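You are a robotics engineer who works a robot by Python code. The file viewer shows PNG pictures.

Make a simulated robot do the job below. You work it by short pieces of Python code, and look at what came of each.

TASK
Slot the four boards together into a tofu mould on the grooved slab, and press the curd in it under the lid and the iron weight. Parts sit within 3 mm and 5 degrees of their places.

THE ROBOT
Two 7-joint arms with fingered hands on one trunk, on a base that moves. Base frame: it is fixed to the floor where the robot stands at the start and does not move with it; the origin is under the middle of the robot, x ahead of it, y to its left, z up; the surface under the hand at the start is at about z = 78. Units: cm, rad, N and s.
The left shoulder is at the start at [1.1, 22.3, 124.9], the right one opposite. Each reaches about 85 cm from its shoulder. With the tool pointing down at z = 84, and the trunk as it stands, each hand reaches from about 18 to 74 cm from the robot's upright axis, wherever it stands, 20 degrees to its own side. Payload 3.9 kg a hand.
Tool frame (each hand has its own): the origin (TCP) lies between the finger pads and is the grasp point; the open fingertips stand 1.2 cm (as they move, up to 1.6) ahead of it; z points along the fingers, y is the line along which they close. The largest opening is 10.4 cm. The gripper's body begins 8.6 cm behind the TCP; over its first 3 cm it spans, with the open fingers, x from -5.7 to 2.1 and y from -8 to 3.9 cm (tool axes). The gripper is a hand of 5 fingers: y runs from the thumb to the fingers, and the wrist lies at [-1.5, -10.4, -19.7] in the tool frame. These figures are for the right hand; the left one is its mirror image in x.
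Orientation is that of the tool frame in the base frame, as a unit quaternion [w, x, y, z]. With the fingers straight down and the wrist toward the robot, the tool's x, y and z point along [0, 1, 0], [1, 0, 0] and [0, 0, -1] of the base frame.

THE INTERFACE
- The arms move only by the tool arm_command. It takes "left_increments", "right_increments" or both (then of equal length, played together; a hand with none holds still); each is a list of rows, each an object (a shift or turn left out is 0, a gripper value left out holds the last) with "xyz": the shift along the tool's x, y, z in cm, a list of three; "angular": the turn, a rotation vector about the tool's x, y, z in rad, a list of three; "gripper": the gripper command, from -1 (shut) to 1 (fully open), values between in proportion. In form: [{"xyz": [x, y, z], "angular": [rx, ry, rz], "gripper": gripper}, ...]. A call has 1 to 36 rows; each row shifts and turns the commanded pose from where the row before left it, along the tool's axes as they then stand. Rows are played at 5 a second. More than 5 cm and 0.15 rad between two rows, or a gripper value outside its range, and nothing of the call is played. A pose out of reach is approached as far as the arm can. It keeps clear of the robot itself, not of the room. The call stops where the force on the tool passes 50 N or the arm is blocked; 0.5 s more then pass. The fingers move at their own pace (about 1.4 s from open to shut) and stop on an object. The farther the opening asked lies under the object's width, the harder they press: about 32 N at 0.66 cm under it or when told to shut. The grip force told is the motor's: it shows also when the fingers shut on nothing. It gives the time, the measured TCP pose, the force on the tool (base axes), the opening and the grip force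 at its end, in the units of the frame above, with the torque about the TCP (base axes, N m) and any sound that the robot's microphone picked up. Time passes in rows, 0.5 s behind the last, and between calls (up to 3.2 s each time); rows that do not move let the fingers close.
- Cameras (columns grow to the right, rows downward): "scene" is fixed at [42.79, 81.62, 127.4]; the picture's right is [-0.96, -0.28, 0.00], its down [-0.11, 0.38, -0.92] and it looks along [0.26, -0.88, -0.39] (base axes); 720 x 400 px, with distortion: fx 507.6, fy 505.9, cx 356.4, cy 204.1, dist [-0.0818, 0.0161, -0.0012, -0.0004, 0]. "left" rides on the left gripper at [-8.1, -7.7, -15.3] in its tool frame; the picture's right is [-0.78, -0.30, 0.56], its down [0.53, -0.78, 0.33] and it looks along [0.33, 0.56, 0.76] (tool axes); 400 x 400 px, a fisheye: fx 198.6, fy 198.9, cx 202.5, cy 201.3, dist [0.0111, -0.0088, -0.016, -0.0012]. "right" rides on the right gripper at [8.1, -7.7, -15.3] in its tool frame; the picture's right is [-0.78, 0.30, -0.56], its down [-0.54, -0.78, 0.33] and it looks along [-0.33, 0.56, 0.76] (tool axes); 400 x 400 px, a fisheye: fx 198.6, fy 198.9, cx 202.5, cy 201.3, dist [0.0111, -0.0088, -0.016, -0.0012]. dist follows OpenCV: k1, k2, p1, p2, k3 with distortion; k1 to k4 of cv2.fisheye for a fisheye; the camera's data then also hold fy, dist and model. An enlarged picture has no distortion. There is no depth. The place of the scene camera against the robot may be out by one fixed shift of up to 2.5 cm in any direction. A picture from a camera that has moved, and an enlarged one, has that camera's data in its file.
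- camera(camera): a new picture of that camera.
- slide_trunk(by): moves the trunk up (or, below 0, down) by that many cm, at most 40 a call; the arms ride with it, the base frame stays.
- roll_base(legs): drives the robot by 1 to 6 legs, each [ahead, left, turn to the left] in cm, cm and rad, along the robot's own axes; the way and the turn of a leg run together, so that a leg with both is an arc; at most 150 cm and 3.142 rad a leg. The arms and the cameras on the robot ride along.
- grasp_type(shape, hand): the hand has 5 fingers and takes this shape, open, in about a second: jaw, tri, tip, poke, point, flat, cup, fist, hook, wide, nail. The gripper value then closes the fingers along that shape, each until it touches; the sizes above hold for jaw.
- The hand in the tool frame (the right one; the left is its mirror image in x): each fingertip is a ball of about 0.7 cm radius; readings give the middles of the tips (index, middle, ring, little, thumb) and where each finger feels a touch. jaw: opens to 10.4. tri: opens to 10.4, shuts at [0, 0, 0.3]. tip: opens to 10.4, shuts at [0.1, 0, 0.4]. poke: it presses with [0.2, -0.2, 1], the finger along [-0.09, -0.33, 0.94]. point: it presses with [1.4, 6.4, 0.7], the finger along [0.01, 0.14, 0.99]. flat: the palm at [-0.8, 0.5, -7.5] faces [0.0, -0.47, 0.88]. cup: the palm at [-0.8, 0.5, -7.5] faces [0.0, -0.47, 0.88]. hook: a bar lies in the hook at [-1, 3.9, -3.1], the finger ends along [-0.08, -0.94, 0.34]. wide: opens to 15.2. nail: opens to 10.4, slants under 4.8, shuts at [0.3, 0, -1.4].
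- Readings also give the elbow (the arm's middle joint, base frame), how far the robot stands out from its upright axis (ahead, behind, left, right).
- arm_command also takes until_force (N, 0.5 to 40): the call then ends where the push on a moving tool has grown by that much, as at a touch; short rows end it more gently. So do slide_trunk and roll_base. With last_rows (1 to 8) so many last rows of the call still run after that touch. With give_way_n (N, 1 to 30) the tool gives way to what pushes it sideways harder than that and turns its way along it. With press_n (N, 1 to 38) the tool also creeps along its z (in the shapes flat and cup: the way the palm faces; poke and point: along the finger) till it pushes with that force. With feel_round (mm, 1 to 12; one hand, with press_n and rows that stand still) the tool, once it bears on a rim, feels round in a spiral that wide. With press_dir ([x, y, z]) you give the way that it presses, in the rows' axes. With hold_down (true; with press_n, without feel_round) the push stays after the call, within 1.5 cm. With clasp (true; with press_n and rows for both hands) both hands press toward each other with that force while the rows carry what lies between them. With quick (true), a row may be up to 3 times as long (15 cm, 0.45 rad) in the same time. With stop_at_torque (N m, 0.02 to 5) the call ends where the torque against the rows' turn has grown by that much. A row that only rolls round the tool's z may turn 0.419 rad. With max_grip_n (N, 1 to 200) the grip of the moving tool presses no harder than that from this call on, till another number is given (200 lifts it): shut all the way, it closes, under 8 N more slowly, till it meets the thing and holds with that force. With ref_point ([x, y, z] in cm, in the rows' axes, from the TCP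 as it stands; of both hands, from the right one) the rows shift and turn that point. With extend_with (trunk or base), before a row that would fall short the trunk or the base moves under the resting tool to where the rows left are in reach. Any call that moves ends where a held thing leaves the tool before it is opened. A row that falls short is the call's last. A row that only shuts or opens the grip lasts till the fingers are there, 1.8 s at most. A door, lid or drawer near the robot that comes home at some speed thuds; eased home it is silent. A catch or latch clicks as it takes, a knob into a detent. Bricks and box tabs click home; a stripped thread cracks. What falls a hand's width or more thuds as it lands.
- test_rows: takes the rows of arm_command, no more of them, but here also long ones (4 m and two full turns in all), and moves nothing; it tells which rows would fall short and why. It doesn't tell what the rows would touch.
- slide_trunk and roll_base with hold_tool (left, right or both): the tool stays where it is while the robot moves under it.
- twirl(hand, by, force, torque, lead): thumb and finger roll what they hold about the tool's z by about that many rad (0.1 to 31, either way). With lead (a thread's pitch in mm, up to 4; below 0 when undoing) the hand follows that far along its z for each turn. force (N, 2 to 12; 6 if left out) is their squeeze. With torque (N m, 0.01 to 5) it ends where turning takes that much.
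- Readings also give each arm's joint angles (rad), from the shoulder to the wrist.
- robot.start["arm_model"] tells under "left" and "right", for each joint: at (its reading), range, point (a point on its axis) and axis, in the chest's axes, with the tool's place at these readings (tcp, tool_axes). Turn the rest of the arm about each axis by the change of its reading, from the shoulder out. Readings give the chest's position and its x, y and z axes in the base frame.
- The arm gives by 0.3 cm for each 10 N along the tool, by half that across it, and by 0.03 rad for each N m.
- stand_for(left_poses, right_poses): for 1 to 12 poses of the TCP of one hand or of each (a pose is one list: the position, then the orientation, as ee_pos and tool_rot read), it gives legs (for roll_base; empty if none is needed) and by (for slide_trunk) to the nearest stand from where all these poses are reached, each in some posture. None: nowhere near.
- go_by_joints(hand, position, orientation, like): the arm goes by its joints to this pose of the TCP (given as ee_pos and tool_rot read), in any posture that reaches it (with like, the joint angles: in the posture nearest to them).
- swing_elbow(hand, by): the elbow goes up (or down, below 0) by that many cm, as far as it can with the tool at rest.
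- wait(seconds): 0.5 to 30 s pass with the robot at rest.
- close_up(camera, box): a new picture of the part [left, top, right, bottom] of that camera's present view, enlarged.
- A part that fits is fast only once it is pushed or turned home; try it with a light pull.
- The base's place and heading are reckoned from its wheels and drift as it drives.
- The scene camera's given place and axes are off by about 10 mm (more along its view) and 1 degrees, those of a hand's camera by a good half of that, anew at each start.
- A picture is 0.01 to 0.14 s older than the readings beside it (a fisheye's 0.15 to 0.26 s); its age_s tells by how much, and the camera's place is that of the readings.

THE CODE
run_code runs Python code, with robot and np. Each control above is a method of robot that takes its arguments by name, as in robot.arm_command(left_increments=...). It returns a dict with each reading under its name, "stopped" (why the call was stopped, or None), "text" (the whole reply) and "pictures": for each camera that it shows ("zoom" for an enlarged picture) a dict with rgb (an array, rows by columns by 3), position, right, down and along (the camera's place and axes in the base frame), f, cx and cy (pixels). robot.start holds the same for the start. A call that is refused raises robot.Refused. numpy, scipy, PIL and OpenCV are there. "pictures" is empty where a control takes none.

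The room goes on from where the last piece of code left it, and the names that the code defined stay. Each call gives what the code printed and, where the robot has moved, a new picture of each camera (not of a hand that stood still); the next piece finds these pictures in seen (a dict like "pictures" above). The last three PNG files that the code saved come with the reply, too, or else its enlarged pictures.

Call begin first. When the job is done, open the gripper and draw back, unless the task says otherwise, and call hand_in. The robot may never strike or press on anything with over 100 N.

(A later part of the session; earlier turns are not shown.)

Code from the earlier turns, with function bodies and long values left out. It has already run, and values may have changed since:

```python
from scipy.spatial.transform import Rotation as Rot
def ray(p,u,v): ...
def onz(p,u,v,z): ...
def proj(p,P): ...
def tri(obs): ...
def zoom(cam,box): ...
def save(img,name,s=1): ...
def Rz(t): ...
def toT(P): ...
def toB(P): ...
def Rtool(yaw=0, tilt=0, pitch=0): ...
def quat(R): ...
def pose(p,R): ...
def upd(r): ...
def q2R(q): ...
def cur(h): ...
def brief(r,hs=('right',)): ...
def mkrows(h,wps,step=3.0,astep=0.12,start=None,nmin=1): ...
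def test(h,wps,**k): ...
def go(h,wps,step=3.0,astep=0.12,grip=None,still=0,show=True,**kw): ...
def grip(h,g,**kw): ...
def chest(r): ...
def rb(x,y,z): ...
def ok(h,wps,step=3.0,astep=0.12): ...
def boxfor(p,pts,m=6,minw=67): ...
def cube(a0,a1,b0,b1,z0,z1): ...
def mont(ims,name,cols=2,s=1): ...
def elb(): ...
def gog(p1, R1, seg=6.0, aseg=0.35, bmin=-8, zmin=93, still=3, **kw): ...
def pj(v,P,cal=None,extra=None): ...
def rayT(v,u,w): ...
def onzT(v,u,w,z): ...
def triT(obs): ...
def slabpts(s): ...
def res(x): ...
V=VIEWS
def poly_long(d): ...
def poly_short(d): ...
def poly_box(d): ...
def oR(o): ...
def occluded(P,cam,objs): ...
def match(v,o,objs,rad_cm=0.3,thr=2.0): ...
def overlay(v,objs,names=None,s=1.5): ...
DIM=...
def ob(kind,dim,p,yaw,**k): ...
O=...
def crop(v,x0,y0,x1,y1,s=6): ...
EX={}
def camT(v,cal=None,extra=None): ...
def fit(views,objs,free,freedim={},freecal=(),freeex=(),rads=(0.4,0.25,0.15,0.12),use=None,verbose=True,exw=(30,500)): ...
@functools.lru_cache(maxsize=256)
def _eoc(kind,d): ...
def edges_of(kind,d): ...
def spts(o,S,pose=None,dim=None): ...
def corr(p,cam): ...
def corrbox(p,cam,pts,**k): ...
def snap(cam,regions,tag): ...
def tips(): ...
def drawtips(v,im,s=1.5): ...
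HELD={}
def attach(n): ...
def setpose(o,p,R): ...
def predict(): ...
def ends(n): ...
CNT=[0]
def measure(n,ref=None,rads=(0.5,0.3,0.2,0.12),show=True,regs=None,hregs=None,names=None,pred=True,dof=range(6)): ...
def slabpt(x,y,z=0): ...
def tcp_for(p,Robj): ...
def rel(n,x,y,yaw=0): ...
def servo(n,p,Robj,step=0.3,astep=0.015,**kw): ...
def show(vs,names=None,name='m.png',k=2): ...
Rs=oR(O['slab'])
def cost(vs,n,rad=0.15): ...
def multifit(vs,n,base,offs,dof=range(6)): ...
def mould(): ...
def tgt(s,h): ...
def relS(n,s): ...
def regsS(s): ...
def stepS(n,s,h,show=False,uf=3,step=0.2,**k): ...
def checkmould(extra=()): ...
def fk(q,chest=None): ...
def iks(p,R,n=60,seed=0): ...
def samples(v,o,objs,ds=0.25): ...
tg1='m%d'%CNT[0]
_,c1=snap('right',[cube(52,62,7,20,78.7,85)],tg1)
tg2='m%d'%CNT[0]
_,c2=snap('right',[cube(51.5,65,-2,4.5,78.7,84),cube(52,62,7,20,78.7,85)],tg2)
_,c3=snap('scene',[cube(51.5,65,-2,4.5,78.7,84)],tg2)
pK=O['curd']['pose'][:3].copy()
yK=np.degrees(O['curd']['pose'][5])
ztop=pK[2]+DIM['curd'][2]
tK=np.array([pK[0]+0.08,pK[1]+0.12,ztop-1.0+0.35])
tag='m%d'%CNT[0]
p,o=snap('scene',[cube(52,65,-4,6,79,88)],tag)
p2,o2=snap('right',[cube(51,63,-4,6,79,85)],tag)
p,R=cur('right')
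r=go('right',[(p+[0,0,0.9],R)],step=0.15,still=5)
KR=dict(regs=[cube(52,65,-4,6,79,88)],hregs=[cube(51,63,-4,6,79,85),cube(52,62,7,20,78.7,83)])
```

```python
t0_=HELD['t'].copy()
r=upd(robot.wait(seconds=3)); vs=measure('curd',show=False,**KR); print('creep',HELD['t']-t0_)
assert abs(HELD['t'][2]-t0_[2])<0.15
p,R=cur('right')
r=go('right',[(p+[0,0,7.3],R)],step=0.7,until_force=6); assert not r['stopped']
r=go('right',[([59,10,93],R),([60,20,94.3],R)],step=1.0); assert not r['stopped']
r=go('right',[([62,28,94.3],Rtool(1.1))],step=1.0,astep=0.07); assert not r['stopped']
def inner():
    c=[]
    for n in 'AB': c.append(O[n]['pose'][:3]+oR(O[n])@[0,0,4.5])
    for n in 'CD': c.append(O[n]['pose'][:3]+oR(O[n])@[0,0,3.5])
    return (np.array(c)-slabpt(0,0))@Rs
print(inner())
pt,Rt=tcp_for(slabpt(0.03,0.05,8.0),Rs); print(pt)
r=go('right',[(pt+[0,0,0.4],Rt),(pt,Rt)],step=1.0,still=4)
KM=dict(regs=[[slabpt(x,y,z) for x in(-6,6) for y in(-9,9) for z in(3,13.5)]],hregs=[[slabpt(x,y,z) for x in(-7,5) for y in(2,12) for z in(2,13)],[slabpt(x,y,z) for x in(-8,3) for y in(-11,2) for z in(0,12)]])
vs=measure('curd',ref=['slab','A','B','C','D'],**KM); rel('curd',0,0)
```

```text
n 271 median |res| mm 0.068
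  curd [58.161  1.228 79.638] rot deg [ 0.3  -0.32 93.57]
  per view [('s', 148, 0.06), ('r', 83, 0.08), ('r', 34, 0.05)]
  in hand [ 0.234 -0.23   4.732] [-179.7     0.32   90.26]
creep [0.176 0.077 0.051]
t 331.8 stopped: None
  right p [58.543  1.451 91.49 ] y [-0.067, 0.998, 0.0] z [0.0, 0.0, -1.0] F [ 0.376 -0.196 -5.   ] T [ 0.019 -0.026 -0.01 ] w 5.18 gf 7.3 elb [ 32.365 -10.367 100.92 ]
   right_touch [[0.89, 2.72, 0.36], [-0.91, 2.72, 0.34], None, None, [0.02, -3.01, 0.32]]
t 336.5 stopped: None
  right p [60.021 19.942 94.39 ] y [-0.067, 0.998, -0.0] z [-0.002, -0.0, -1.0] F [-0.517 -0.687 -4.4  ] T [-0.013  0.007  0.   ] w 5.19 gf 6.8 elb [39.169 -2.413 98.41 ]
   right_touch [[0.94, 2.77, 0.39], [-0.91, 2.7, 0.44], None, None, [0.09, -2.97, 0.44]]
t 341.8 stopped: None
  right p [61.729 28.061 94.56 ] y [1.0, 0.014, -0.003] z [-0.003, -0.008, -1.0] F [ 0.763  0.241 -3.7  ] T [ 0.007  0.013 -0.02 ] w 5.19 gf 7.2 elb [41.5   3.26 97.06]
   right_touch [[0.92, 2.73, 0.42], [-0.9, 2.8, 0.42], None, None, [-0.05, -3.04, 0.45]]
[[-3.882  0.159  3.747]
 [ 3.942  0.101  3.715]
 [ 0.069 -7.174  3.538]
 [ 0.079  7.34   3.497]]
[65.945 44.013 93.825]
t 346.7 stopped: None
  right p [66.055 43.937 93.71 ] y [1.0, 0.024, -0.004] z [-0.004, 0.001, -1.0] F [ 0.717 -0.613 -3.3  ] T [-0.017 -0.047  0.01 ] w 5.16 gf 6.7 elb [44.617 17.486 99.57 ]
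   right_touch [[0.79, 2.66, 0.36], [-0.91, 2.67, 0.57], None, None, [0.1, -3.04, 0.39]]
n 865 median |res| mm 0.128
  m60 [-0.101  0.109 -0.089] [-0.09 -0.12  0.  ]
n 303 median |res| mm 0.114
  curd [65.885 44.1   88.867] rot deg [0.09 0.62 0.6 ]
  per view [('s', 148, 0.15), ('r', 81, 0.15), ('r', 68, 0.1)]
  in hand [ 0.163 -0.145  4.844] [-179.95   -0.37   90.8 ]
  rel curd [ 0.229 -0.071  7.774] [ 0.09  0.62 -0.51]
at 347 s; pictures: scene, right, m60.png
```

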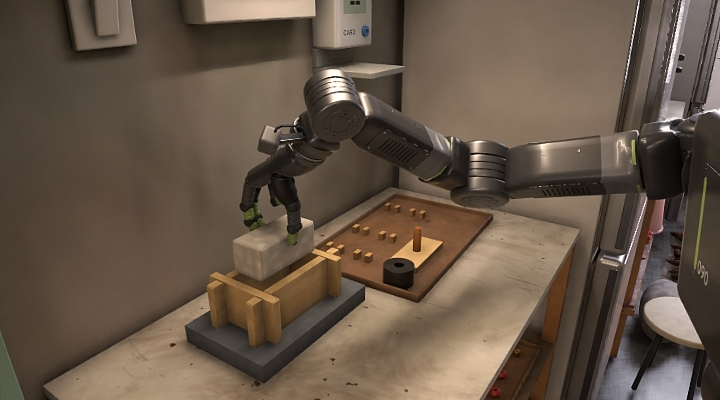

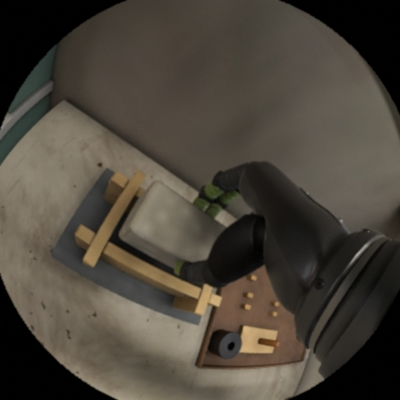

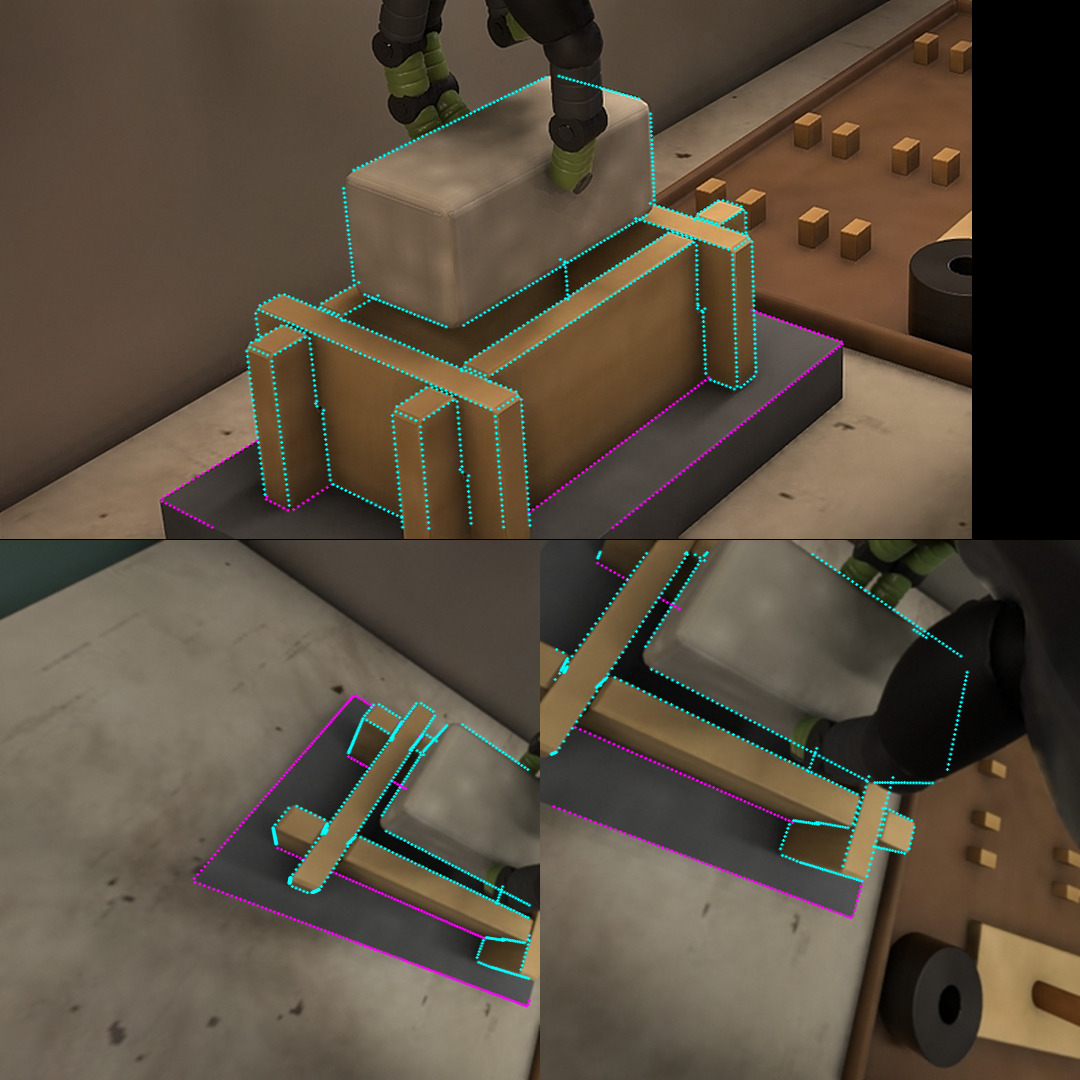

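```python
KM=dict(regs=[[slabpt(x,y,z) for x in(-6,6) for y in(-9,9) for z in(3,12)]],hregs=[[slabpt(x,y,z) for x in(-5,5) for y in(2,9) for z in(5,11)],[slabpt(x,y,z) for x in(-8,3) for y in(-11,2) for z in(0,10)]])
for h,st in ((7.3,0.15),(5.5,0.25),(3.8,0.2)):
    r=servo('curd',slabpt(0.02,0.04,h),Rs,step=st,until_force=2.5)
    vs=measure('curd',ref=['slab','A','B','C','D'],show=False,**KM); d,e=rel('curd',0,0)
    if r['stopped']: break
print(tips()[[0,1,4]])
show(vs,['curd','A','D'],k=1)
```

```text
t 348.5 stopped: None
  right p [65.764 43.897 93.21 ] y [0.999, 0.034, 0.005] z [0.005, -0.006, -1.0] F [-0.256 -0.186 -3.4  ] T [ 0.006 -0.019  0.04 ] w 5.15 gf 7.2 elb [44.708 17.263 99.08 ]
   right_touch [[0.95, 2.67, 0.43], [-0.89, 2.7, 0.51], None, None, [-0.02, -3.0, 0.31]]
n 667 median |res| mm 0.14
  m61 [-0.125  0.008  0.035] [-0.36 -0.23  0.01]
n 264 median |res| mm 0.164
  curd [65.671 44.259 88.43 ] rot deg [ 0.86 -1.93  2.75]
  per view [('s', 112, 0.37), ('r', 83, 0.09), ('r', 63, 0.15)]
  in hand [ 0.395 -0.104  4.777] [-178.77    1.64   89.23]
  rel curd [0.018 0.092 7.337] [ 0.86 -1.93  1.64]
t 350.9 stopped: None
  right p [65.835 44.035 91.35 ] y [1.0, 0.007, -0.026] z [-0.026, -0.018, -0.999] F [-0.532  0.357 -4.8  ] T [-0.003  0.01   0.01 ] w 5.14 gf 7.4 elb [44.218 17.853 98.35 ]
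   right_touch [[0.91, 2.66, 0.36], [-0.96, 2.7, 0.46], None, None, [0.08, -2.93, 0.31]]
n 556 median |res| mm 0.116
  m62 [ 0.022  0.164 -0.039] [-0.01 -0.12 -0.06]
n 235 median |res| mm 0.095
  curd [65.402 44.561 86.692] rot deg [-0.56  4.13  0.25]
  per view [('s', 73, 0.14), ('r', 78, 0.07), ('r', 78, 0.1)]
  in hand [ 0.614 -0.309  4.657] [-179.52   -2.65   90.1 ]
  rel curd [-0.245  0.4    5.599] [-0.56  4.13 -0.86]
t 353.7 stopped: None
  right p [66.002 43.773 89.66 ] y [0.999, 0.02, 0.04] z [0.041, -0.012, -0.999] F [-0.552  1.084 -3.8  ] T [ 0.02   0.038 -0.02 ] w 5.18 gf 7.0 elb [43.88 16.1  96.91]
   right_touch [[0.84, 2.68, 0.45], [-0.95, 2.65, 0.37], None, None, [-0.05, -2.98, 0.34]]
n 648 median |res| mm 0.121
  m63 [-0.02   0.11  -0.031] [-0.25 -0.37 -0.02]
n 163 median |res| mm 0.058
  curd [65.544 44.538 85.029] rot deg [-0.79  9.81  0.3 ]
  per view [('s', 54, 0.19), ('r', 54, 0.05), ('r', 49, 0.05)]
  in hand [ 0.833 -0.629  4.599] [179.92 -12.13  90.71]
  rel curd [-0.104  0.374  3.936] [-0.79  9.81 -0.81]
[[69.237 44.774 89.359]
 [69.183 42.942 89.399]
 [62.408 43.666 89.225]]
at 354 s; pictures: scene, right, m.png
```

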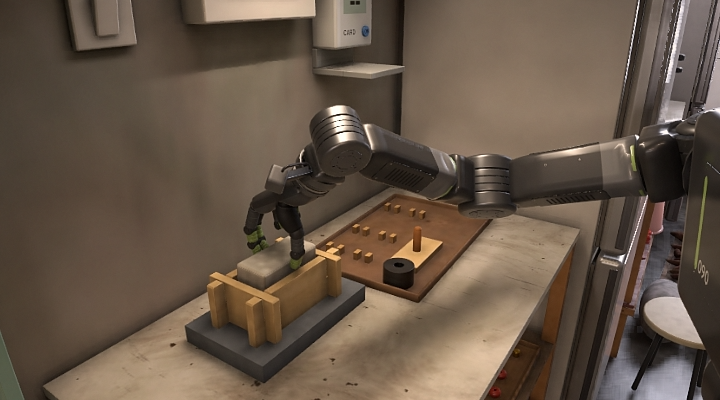

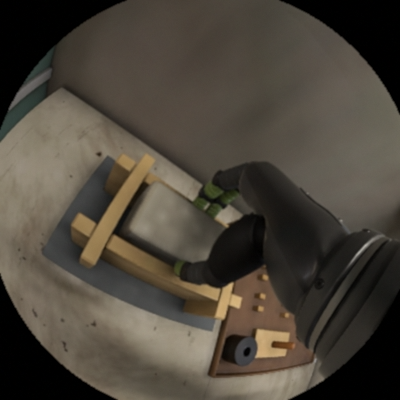

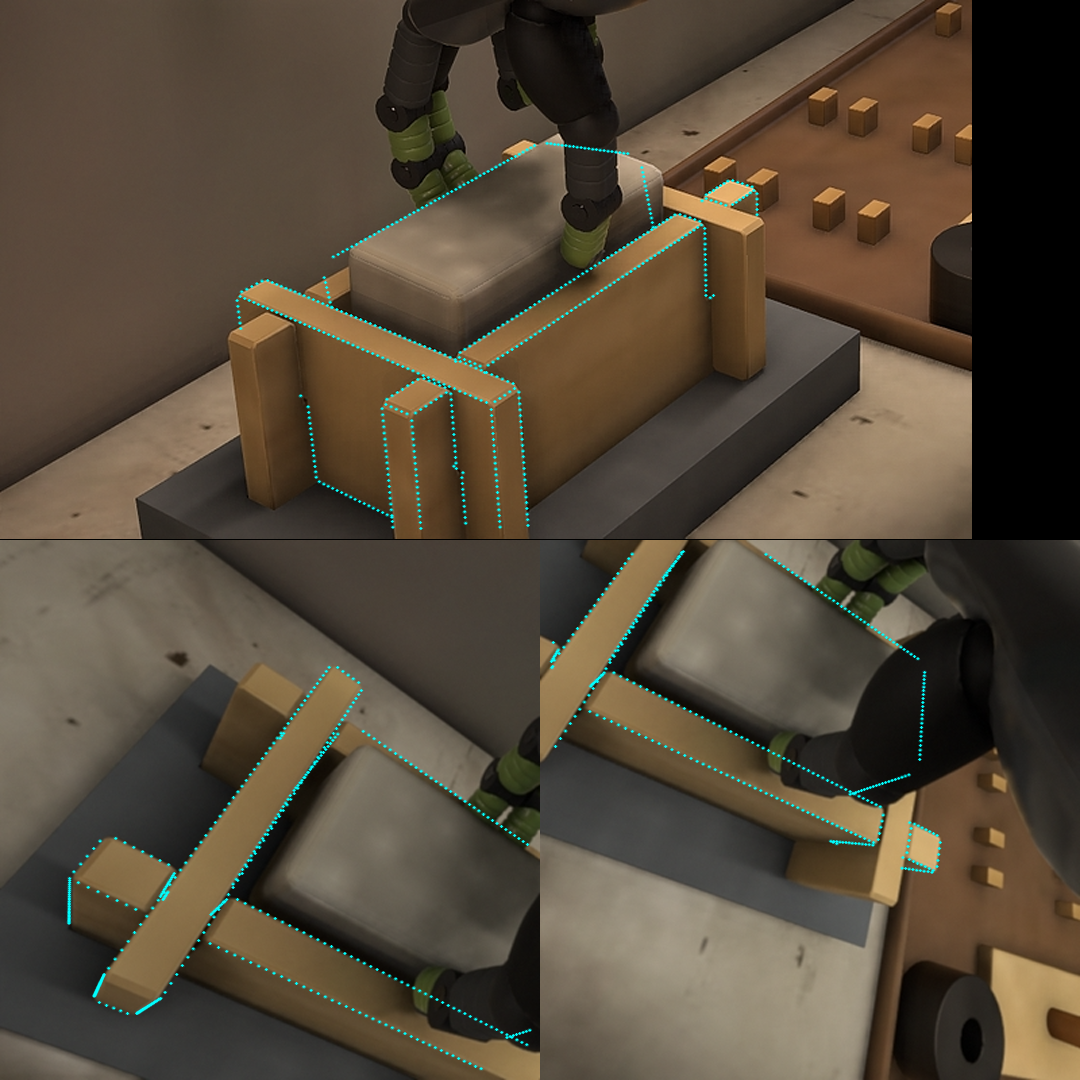

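```python
HK=dict(n='curd',t=np.array([0.163,-0.145,4.844]),R=Rot.from_euler('xyz',[-179.95,-0.37,90.8],degrees=True).as_matrix())
HELD.update(HK); predict(); O['curd']['pose'][:3]+=EX['m63'][:3]-EX['m60'][:3]; rel('curd',0,0)
fit(vs,O,{'curd':[0,1,2]},rads=(0.25,0.15,0.1)); rel('curd',0,0)
show(vs,['curd'],k=1)
```

```text
rel curd [ 0.471 -0.299  3.777] [-0.65 -1.96 -0.75]
n 183 median |res| mm 0.155
  curd [66.21  43.852 84.685] rot deg [-0.65 -1.96  0.36]
  rel curd [ 0.548 -0.325  3.592] [-0.65 -1.96 -0.75]
at 354 s; pictures: m.png
```

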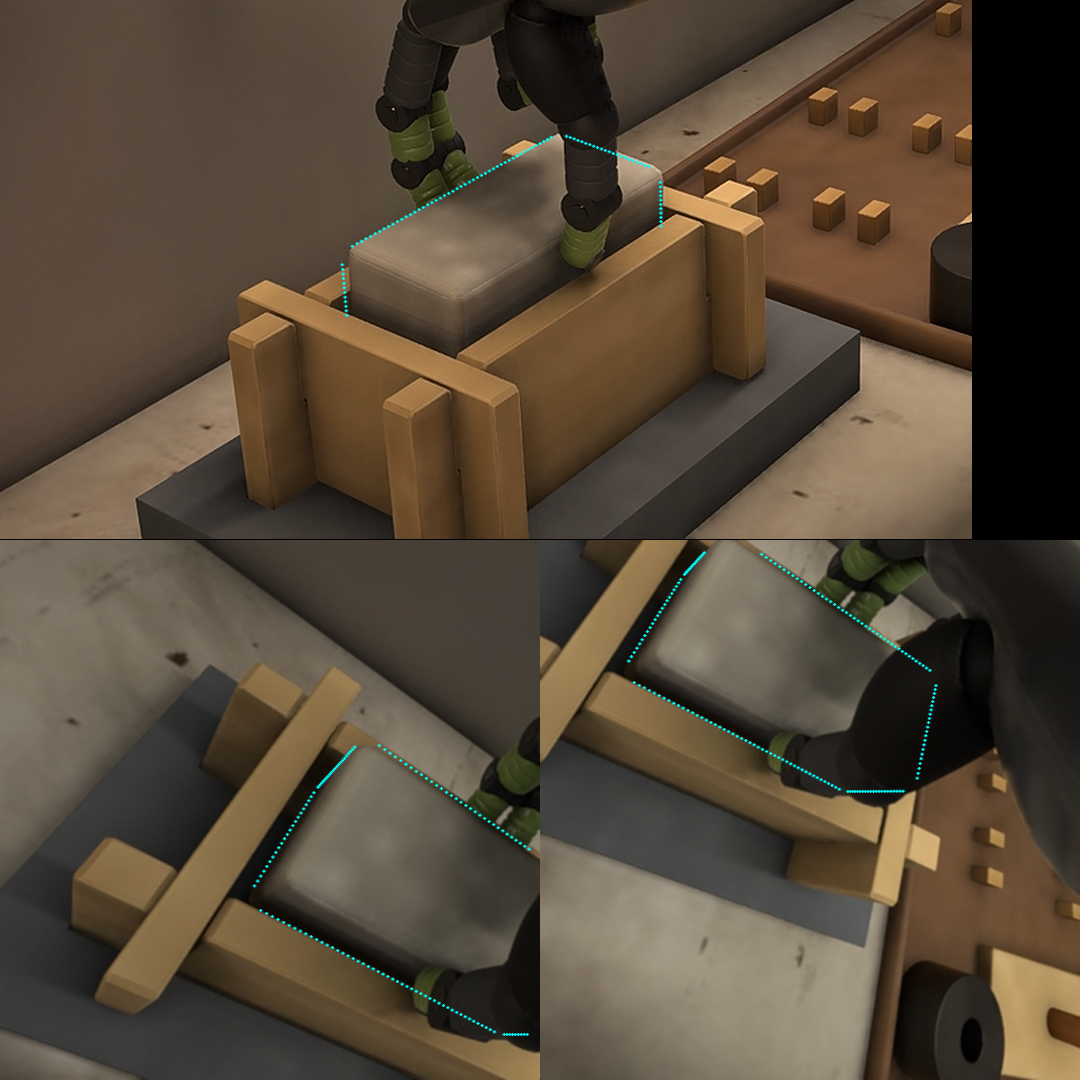

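```python
HELD.update(HK)
r=servo('curd',slabpt(0.02,0.04,3.7),Rs,step=0.08,astep=0.008)
HELD.update(HK); predict(); rel('curd',0,0)
vs=measure('curd',ref=['slab','A','B','C','D'],show=False,rads=(0.2,0.15,0.1),dof=[0,1,2,5],**KM); rel('curd',0,0); print(tips()[[0,1,4]])
show(vs,['curd'],k=1)
```

```text
t 355.4 stopped: None
  right p [65.785 43.83  89.72 ] y [0.999, 0.034, 0.014] z [0.013, 0.005, -1.0] F [-0.276  0.542 -3.8  ] T [-0.003  0.01   0.01 ] w 5.18 gf 6.8 elb [43.986 16.029 96.99 ]
   right_touch [[0.94, 2.67, 0.42], [-0.9, 2.64, 0.39], None, None, [0.06, -3.01, 0.33]]
  rel curd [ 0.041 -0.153  3.782] [ 0.33 -0.41  0.06]
n 664 median |res| mm 0.124
  m64 [-0.063  0.125 -0.08 ] [-0.13 -0.24  0.12]
n 159 median |res| mm 0.139
  curd [65.546 43.96  84.798] rot deg [ 0.33 -0.41  2.96]
  per view [('s', 70, 0.21), ('r', 40, 0.1), ('r', 45, 0.13)]
  in hand [ 0.114 -0.301  4.919] [-179.93   -0.38   89.01]
  rel curd [-0.113 -0.204  3.705] [ 0.33 -0.41  1.85]
[[68.996 44.883 89.349]
 [68.969 43.051 89.359]
 [62.182 43.678 89.381]]
at 355 s; pictures: scene, m.png
```

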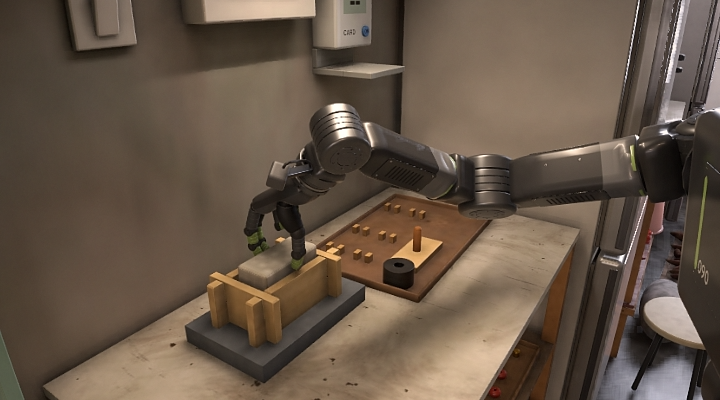

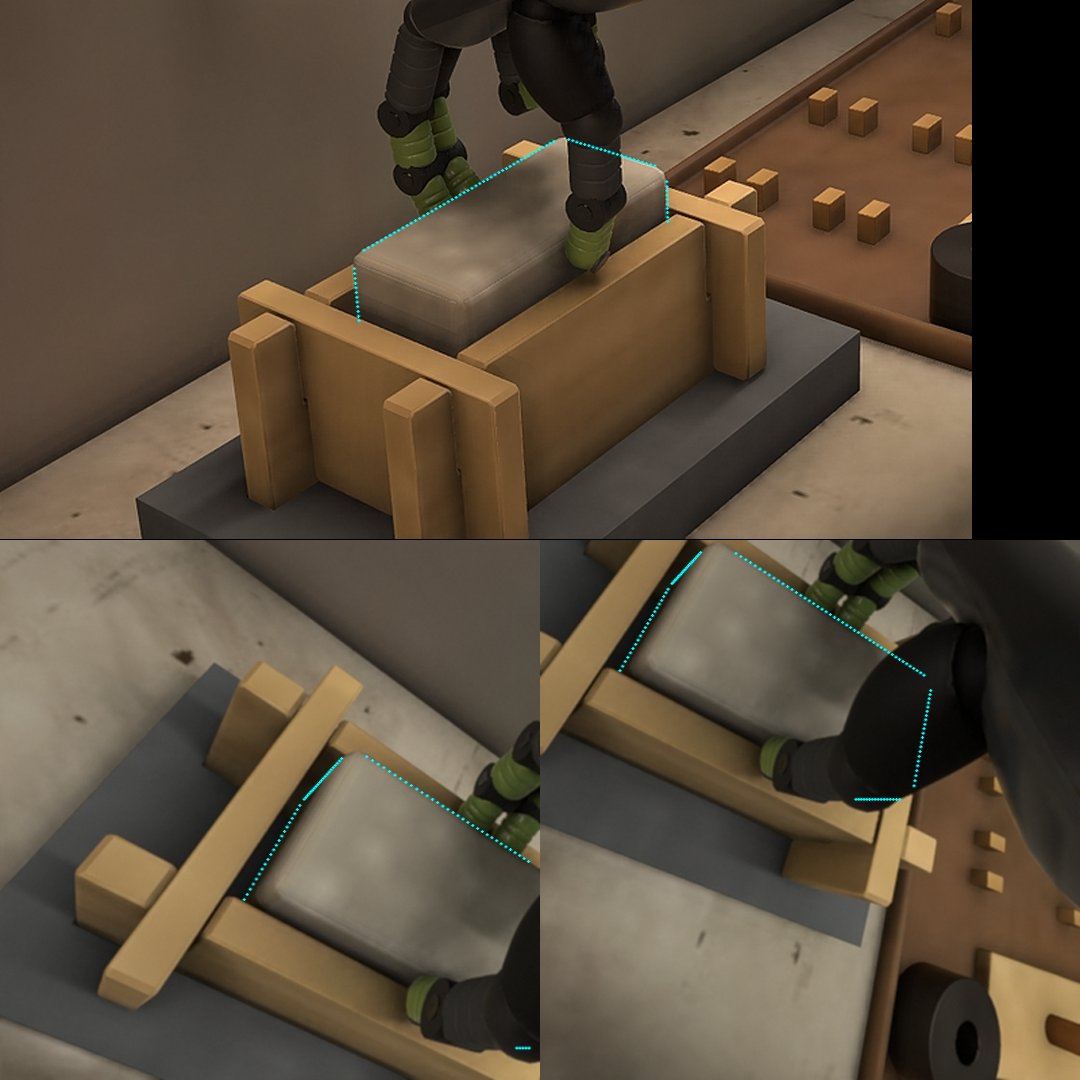

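```python
p,R=cur('right')
r=go('right',[(p+[0.07,0.2,-0.35],Rot.from_euler('z',-1.0,degrees=True).as_matrix()@R)],step=0.06,astep=0.005,still=3,until_force=2.5)
vs=measure('curd',ref=['slab','A','B','C','D'],show=False,rads=(0.2,0.15,0.1),dof=[0,1,2,5],**KM); rel('curd',0,0); print(tips()[[0,1,4]])
HS=dict(HELD); pp=O['curd']['pose'].copy(); HELD.update(HK); predict(); rel('curd',0,0); O['curd']['pose'][:]=pp
show(vs,['curd'],k=1)
```

```text
t 357.6 stopped: None
  right p [65.756 44.021 89.3  ] y [1.0, 0.017, 0.011] z [0.011, 0.002, -1.0] F [-0.376  0.196 -3.7  ] T [0.   0.   0.01] w 5.18 gf 7.1 elb [43.926 16.985 97.05 ]
   right_touch [[0.9, 2.74, 0.39], [-0.88, 2.69, 0.33], None, None, [-0.01, -2.95, 0.29]]
n 633 median |res| mm 0.123
  m65 [-0.124 -0.    -0.041] [-0.44 -0.32 -0.06]
n 148 median |res| mm 0.105
  curd [65.495 44.293 84.535] rot deg [ 0.16 -0.26  2.28]
  per view [('s', 72, 0.2), ('r', 34, 0.05), ('r', 38, 0.08)]
  in hand [ 0.269 -0.309  4.762] [-179.92   -0.38   88.71]
  rel curd [-0.157  0.13   3.442] [ 0.16 -0.26  1.17]
[[68.984 45.017 88.918]
 [68.925 43.186 88.934]
 [62.151 43.929 88.97 ]]
  rel curd [0.008 0.024 3.362] [ 0.15 -0.27 -0.92]
at 358 s; pictures: scene, right, m.png
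```

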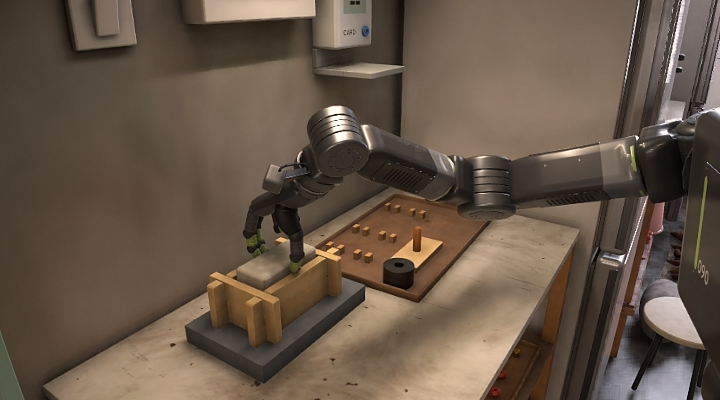

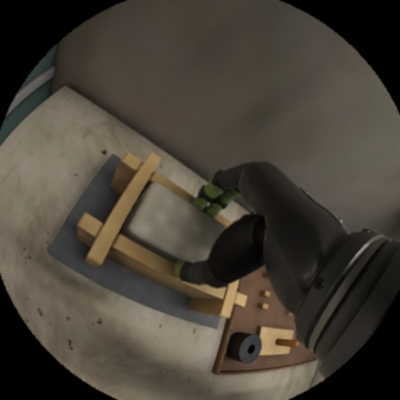

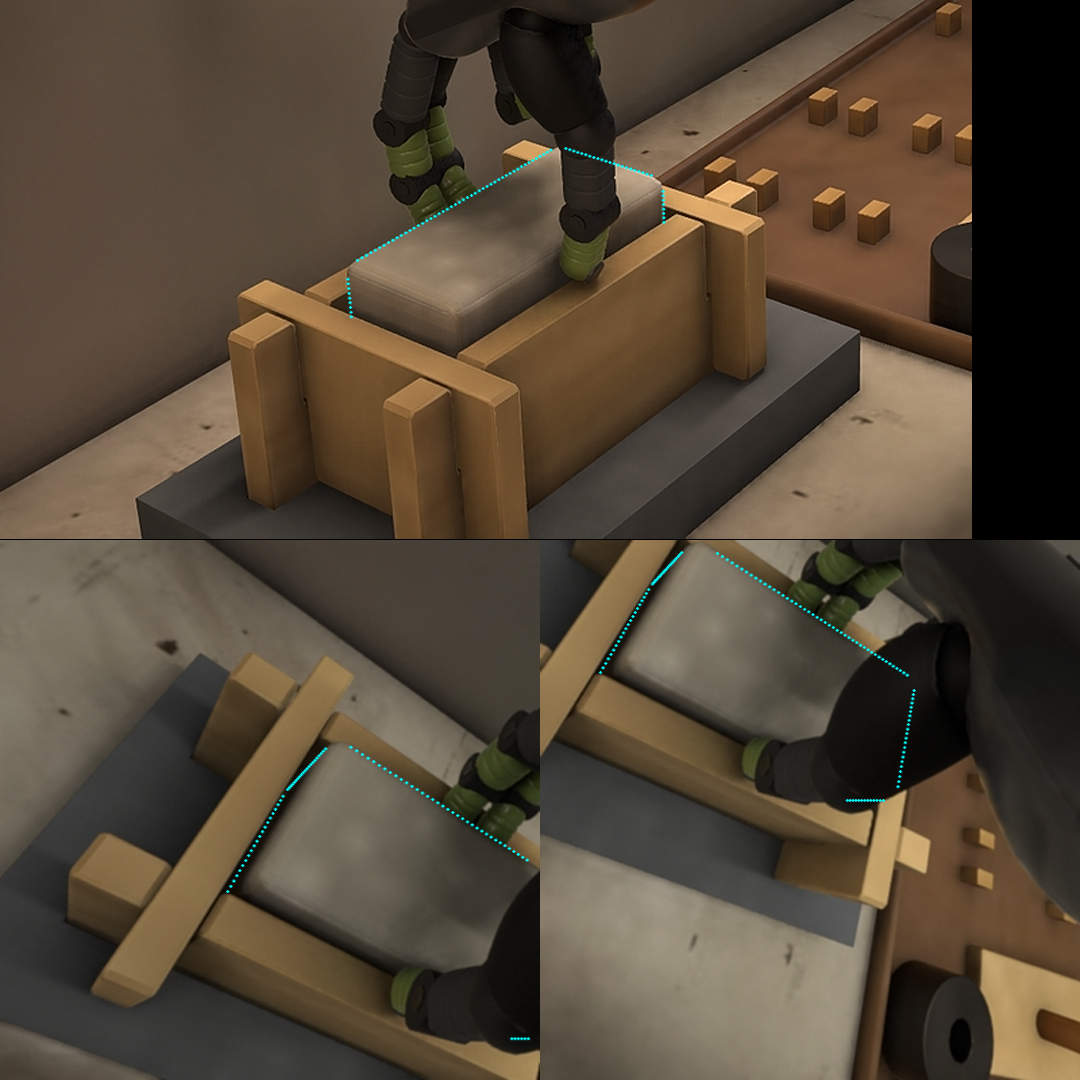

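```python
p,R=cur('right')
r=go('right',[(p+[0.14,-0.02,0],R)],step=0.05,still=3)
r=grip('right',-1,max_grip_n=4.5)
r=grip('right',0.35); print(r['text'][-400:])
HELD.clear(); p,R=cur('right')
r=go('right',[(p+[0,0,3],R)],step=0.7,still=1)
gog([71,36,94],Rtool(0,0,8))
O['curd']['pose'][:]=np.r_[slabpt(0,0,0),0,0,O['slab']['pose'][5]]
CNT[0]+=1; tag='m%d'%CNT[0]
_,a=snap('scene',[[slabpt(x,y,z) for x in(-5,5) for y in(-8,8) for z in(4,8)]],tag)
_,b=snap('right',[[slabpt(x,y,z) for x in(-5,5) for y in(0,8.5) for z in(5,7)],[slabpt(x,y,z) for x in(-5,5) for y in(0,-8.5) for z in(5,7)]],tag)
fit(b,O,{},freeex=[tag],use=['slab','A','B','C','D'],rads=(0.3,0.2,0.12),exw=(15,300)); vs=a+b
show(vs,['curd'],k=1)
```

```text
t 358.9 stopped: None
  right p [65.929 43.97  89.36 ] y [1.0, 0.017, 0.011] z [0.011, 0.002, -1.0] F [ 0.005  0.316 -4.1  ] T [ 0.012 -0.038 -0.01 ] w 5.18 gf 6.7 elb [44.259 16.692 97.1  ]
   right_touch [[0.89, 2.72, 0.39], [-0.88, 2.74, 0.39], None, None, [-0.03, -2.98, 0.31]]
t 360.0 stopped: None
  right p [65.929 43.97  89.36 ] y [1.0, 0.017, 0.011] z [0.011, 0.002, -1.0] F [-0.302 -1.039 -3.4  ] T [-0.013 -0.025 -0.01 ] w 5.17 gf 4.9 elb [44.259 16.692 97.1  ]
   right_touch [[0.83, 2.74, 0.4], [-0.79, 2.71, 0.46], None, None, [0.02, -2.99, 0.28]]
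t 361.5 stopped: None
  right p [65.804 44.235 89.32 ] y [1.0, 0.017, 0.011] z [0.011, 0.002, -1.0] F [ 0.216 -0.351  0.3  ] T [ 0.032 -0.001  0.02 ] w 7.13 gf 0.1 elb [44.005 16.601 96.84 ]
.909, 1.436, 0.463, -1.705, 1.023]
right_elbow: [46.96, 2.6, 96.84]
right joints allow a turn about the tool's z of: [1.396, -2.094]
trunk travel left (down, up): [-20.4, 18.8]
robot x, y, heading: [12.0, 32.45, 0.01]
stands out: [70.5, 41.4, 61.8, 37.9]
chest position: [13.01, 32.83, 108.62]
chest axes: [[0.9918, 0.0093, -0.1276], [-0.0095, 1.0, -0.0015], [0.1275, 0.0027, 0.9918]]
stops so far: 1
t 362.9 stopped: None
  right p [65.869 44.13  92.35 ] y [1.0, 0.017, 0.011] z [0.011, 0.002, -1.0] F [ 0.401 -0.607 -0.4  ] T [-0.029 -0.009  0.   ] w 7.14 gf 0.1 elb [44.507 17.336 98.63 ]
t 364.9 stopped: None
  right p [71.086 36.128 94.09 ] y [0.99, 0.001, -0.142] z [-0.142, 0.002, -0.99] F [-0.562  0.452  0.3  ] T [-0.016  0.016  0.03 ] w 7.14 gf 0.2 elb [ 45.028  14.187 101.57 ]
n 1184 median |res| mm 0.17
  m66 [-0.054  0.21   0.032] [-0.26  0.09  0.18]
at 365 s; pictures: scene, right, m.png
```

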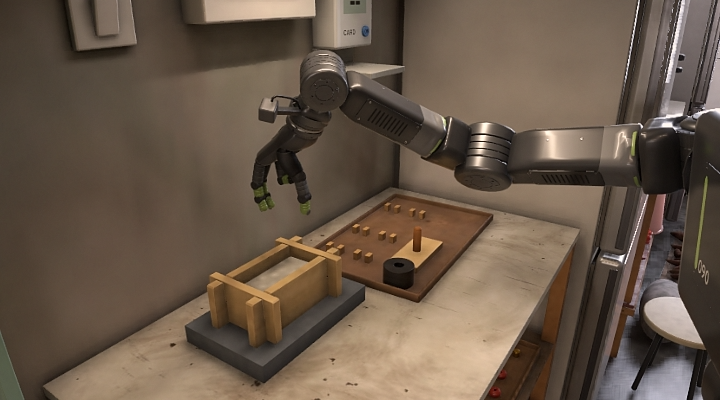

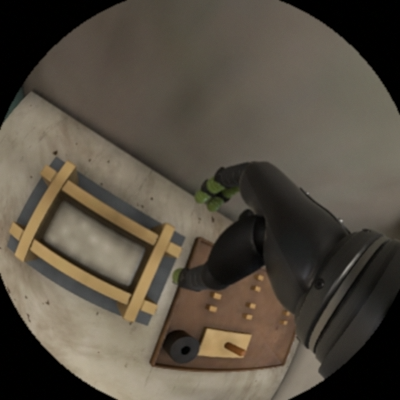

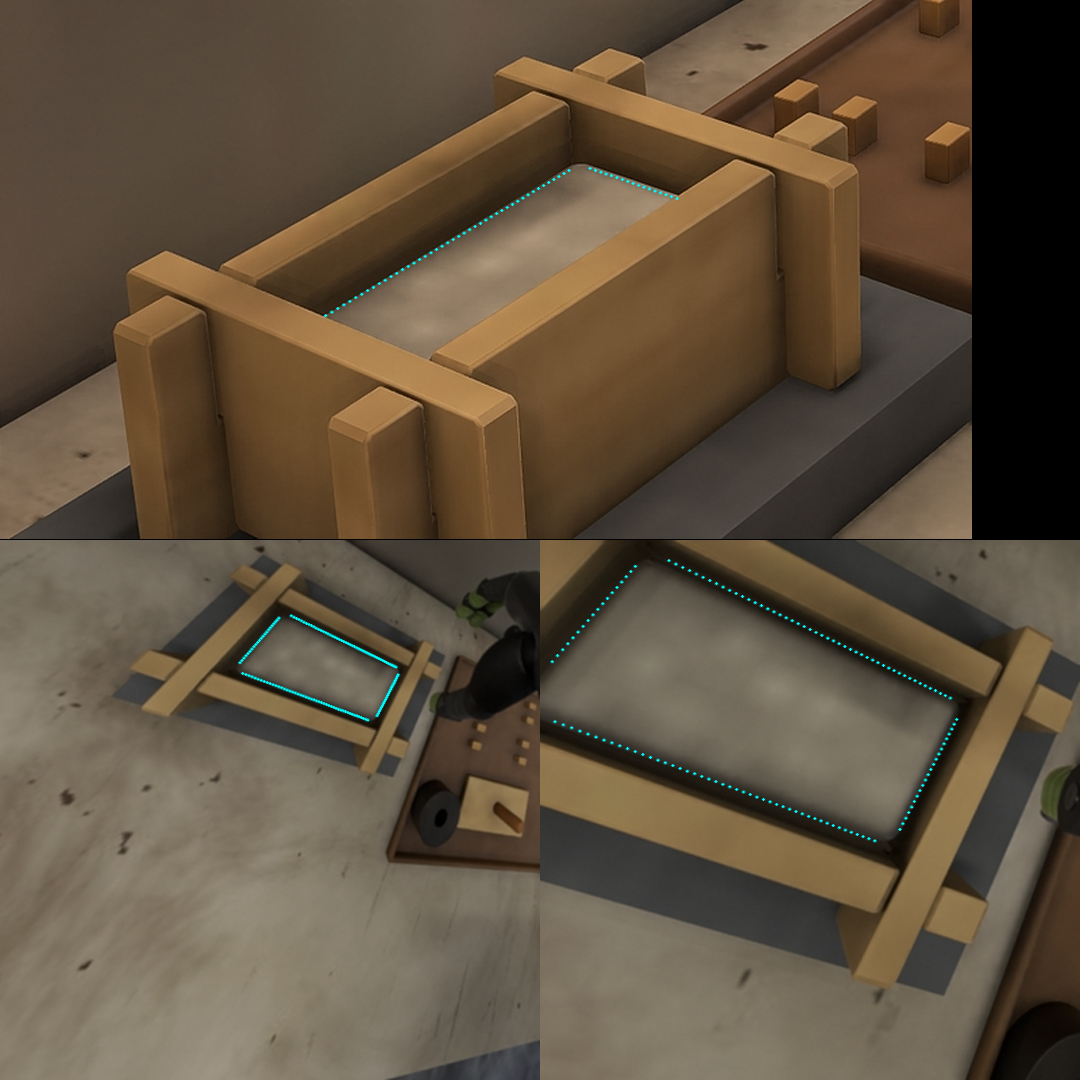

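```python
fit(vs[:1],O,{'curd':[0,1,5]},rads=(0.25,0.15,0.1)); rel('curd',0,0)
fit(vs,O,{'curd':[0,1,5]},rads=(0.25,0.15,0.1)); rel('curd',0,0)
r=grip('right',-0.3)
gog([62,24,94],Rtool(3.6)); gog([57.9,13.5,89],Rtool(3.6),bmin=-11)
CNT[0]+=1; tagL='m%d'%CNT[0]
_,a=snap('scene',[cube(54,61,10,17,79,85),cube(53,60,20,27,78.5,83)],tagL)
_,b=snap('right',[cube(54,61,7,20,79,84),cube(53,60,20,27,79,82.5)],tagL)
fit(b,O,{},freeex=[tagL],use=['lid','slab'],rads=(0.3,0.2,0.12),exw=(15,300)); VL=a+b
show(VL,[])
```

```text
n 65 median |res| mm 0.014
  curd [65.731 44.007 81.093] rot deg [0.   0.   1.72]
  rel curd [ 0.073 -0.16   0.   ] [0.   0.   0.61]
n 166 median |res| mm 0.162
  curd [65.717 43.983 81.093] rot deg [0.   0.   1.94]
  rel curd [ 0.058 -0.184  0.   ] [0.   0.   0.83]
t 366.5 stopped: None
  right p [71.071 36.144 94.07 ] y [0.99, 0.001, -0.142] z [-0.142, 0.002, -0.99] F [-0.687  0.517 -1.   ] T [-0.017 -0.047  0.   ] w 3.68 gf 0.1 elb [ 45.456  14.259 101.53 ]
t 370.3 stopped: None
  right p [61.655 24.137 93.87 ] y [0.998, 0.067, 0.004] z [0.004, 0.002, -1.0] F [-0.226 -0.281 -0.1  ] T [ 0.022 -0.004 -0.01 ] w 3.68 gf 0.0 elb [39.662 -1.052 97.17 ]
t 374.7 stopped: None
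  right p [58.218 13.522 89.21 ] y [0.998, 0.067, 0.002] z [0.002, -0.004, -1.0] F [0.708 0.747 0.6  ] T [-0.016  0.016  0.   ] w 3.68 gf 0.1 elb [ 30.466 -10.295  96.59 ]
n 26 median |res| mm 0.02
  m67 [-0.011  0.067 -0.07 ] [0.08 0.02 0.09]
at 375 s; pictures: scene, right, m.png
```

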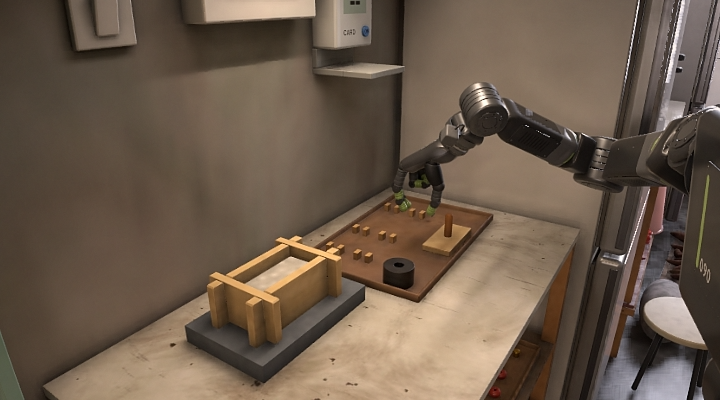

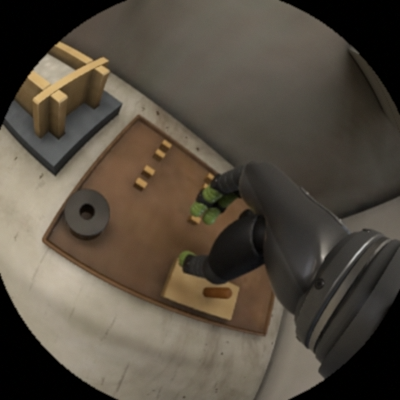

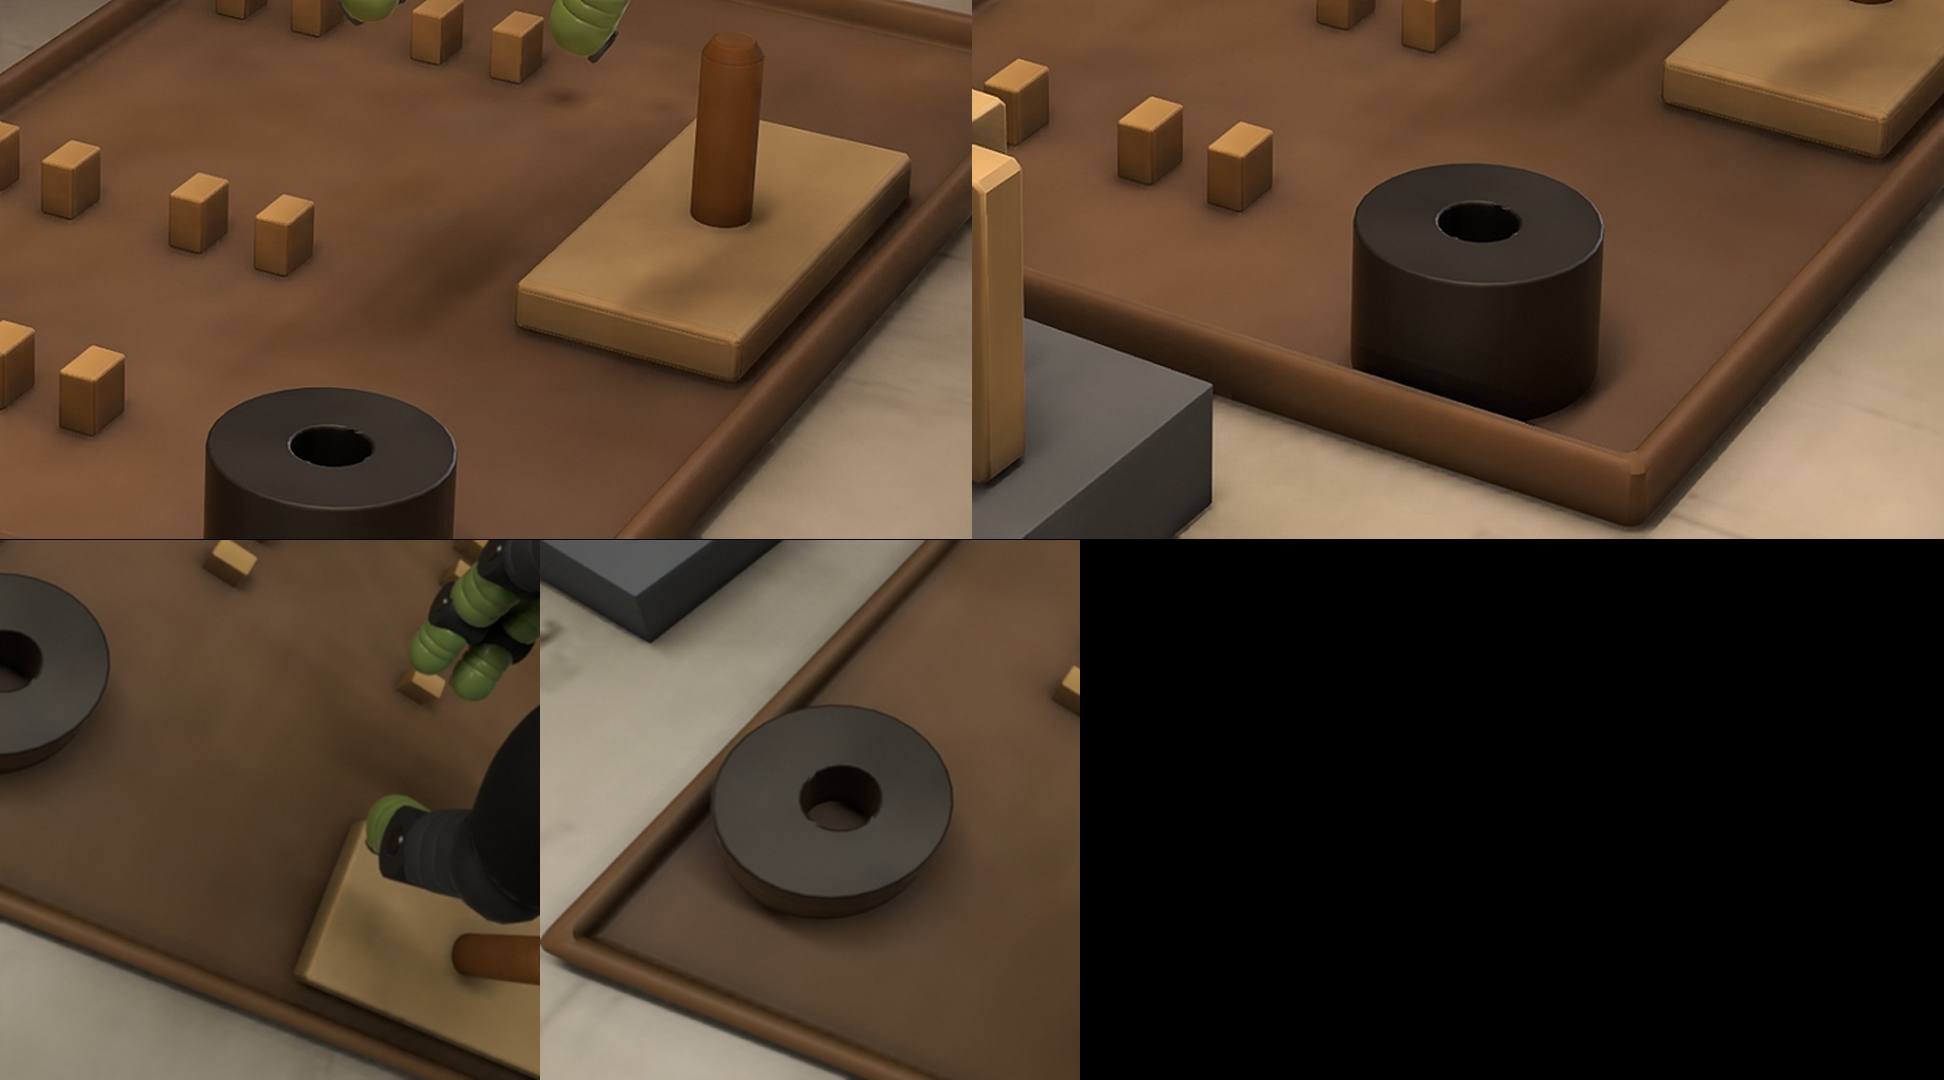

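```python
v=VL[0]; c=[onzT(v,u/1.35,w/1.35,80.05) for u,w in [(517,287),(739,341),(911,156)]]; print(np.array(c))
ctr=(c[0]+c[2])/2; dv=c[1]-c[2]; yaw=np.degrees(np.arctan2(-dv[0],dv[1])); print(ctr,yaw)
O['lid']['pose'][:]=[ctr[0],ctr[1],78.72,0,0,np.radians(yaw)]
r=upd(robot.wait(seconds=2))
gog([58,3,92],Rtool(3.6),bmin=-11)
CNT[0]+=1; tagL='m%d'%CNT[0]
reg=cube(ctr[0]-4,ctr[0]+4,ctr[1]-7,ctr[1]+7,79,85)
_,a=snap('scene',[reg,[slabpt(x,y,z) for x in(-8,8) for y in(-12,12) for z in(0,7)]],tagL)
_,b=snap('right',[reg,cube(53,60,20,27,79,82.5)],tagL); VL2=a+b
fit([VL[0],VL[1],VL[2],a[0],b[0]],O,{'lid':[0,1,5]},rads=(0.5,0.3,0.2,0.12))
show(VL2,['lid','slab','A','B','C','D','curd'])
```

```text
[[58.176 10.681 80.05 ]
 [52.291 10.143 80.05 ]
 [53.167 -2.44  80.05 ]]
[55.671  4.12  80.05 ] 3.97838678049834
t 380.4 stopped: None
  right p [58.072  2.813 91.96 ] y [0.998, 0.06, -0.001] z [-0.001, 0.006, -1.0] F [ 0.11  -1.014 -0.8  ] T [-0.041 -0.002  0.01 ] w 3.68 gf 0.0 elb [ 26.927 -10.31   92.68 ]
n 500 median |res| mm 0.169
  lid [55.727  3.991 78.72 ] rot deg [0.   0.   3.87]
at 380 s; pictures: scene, right, m.png
```

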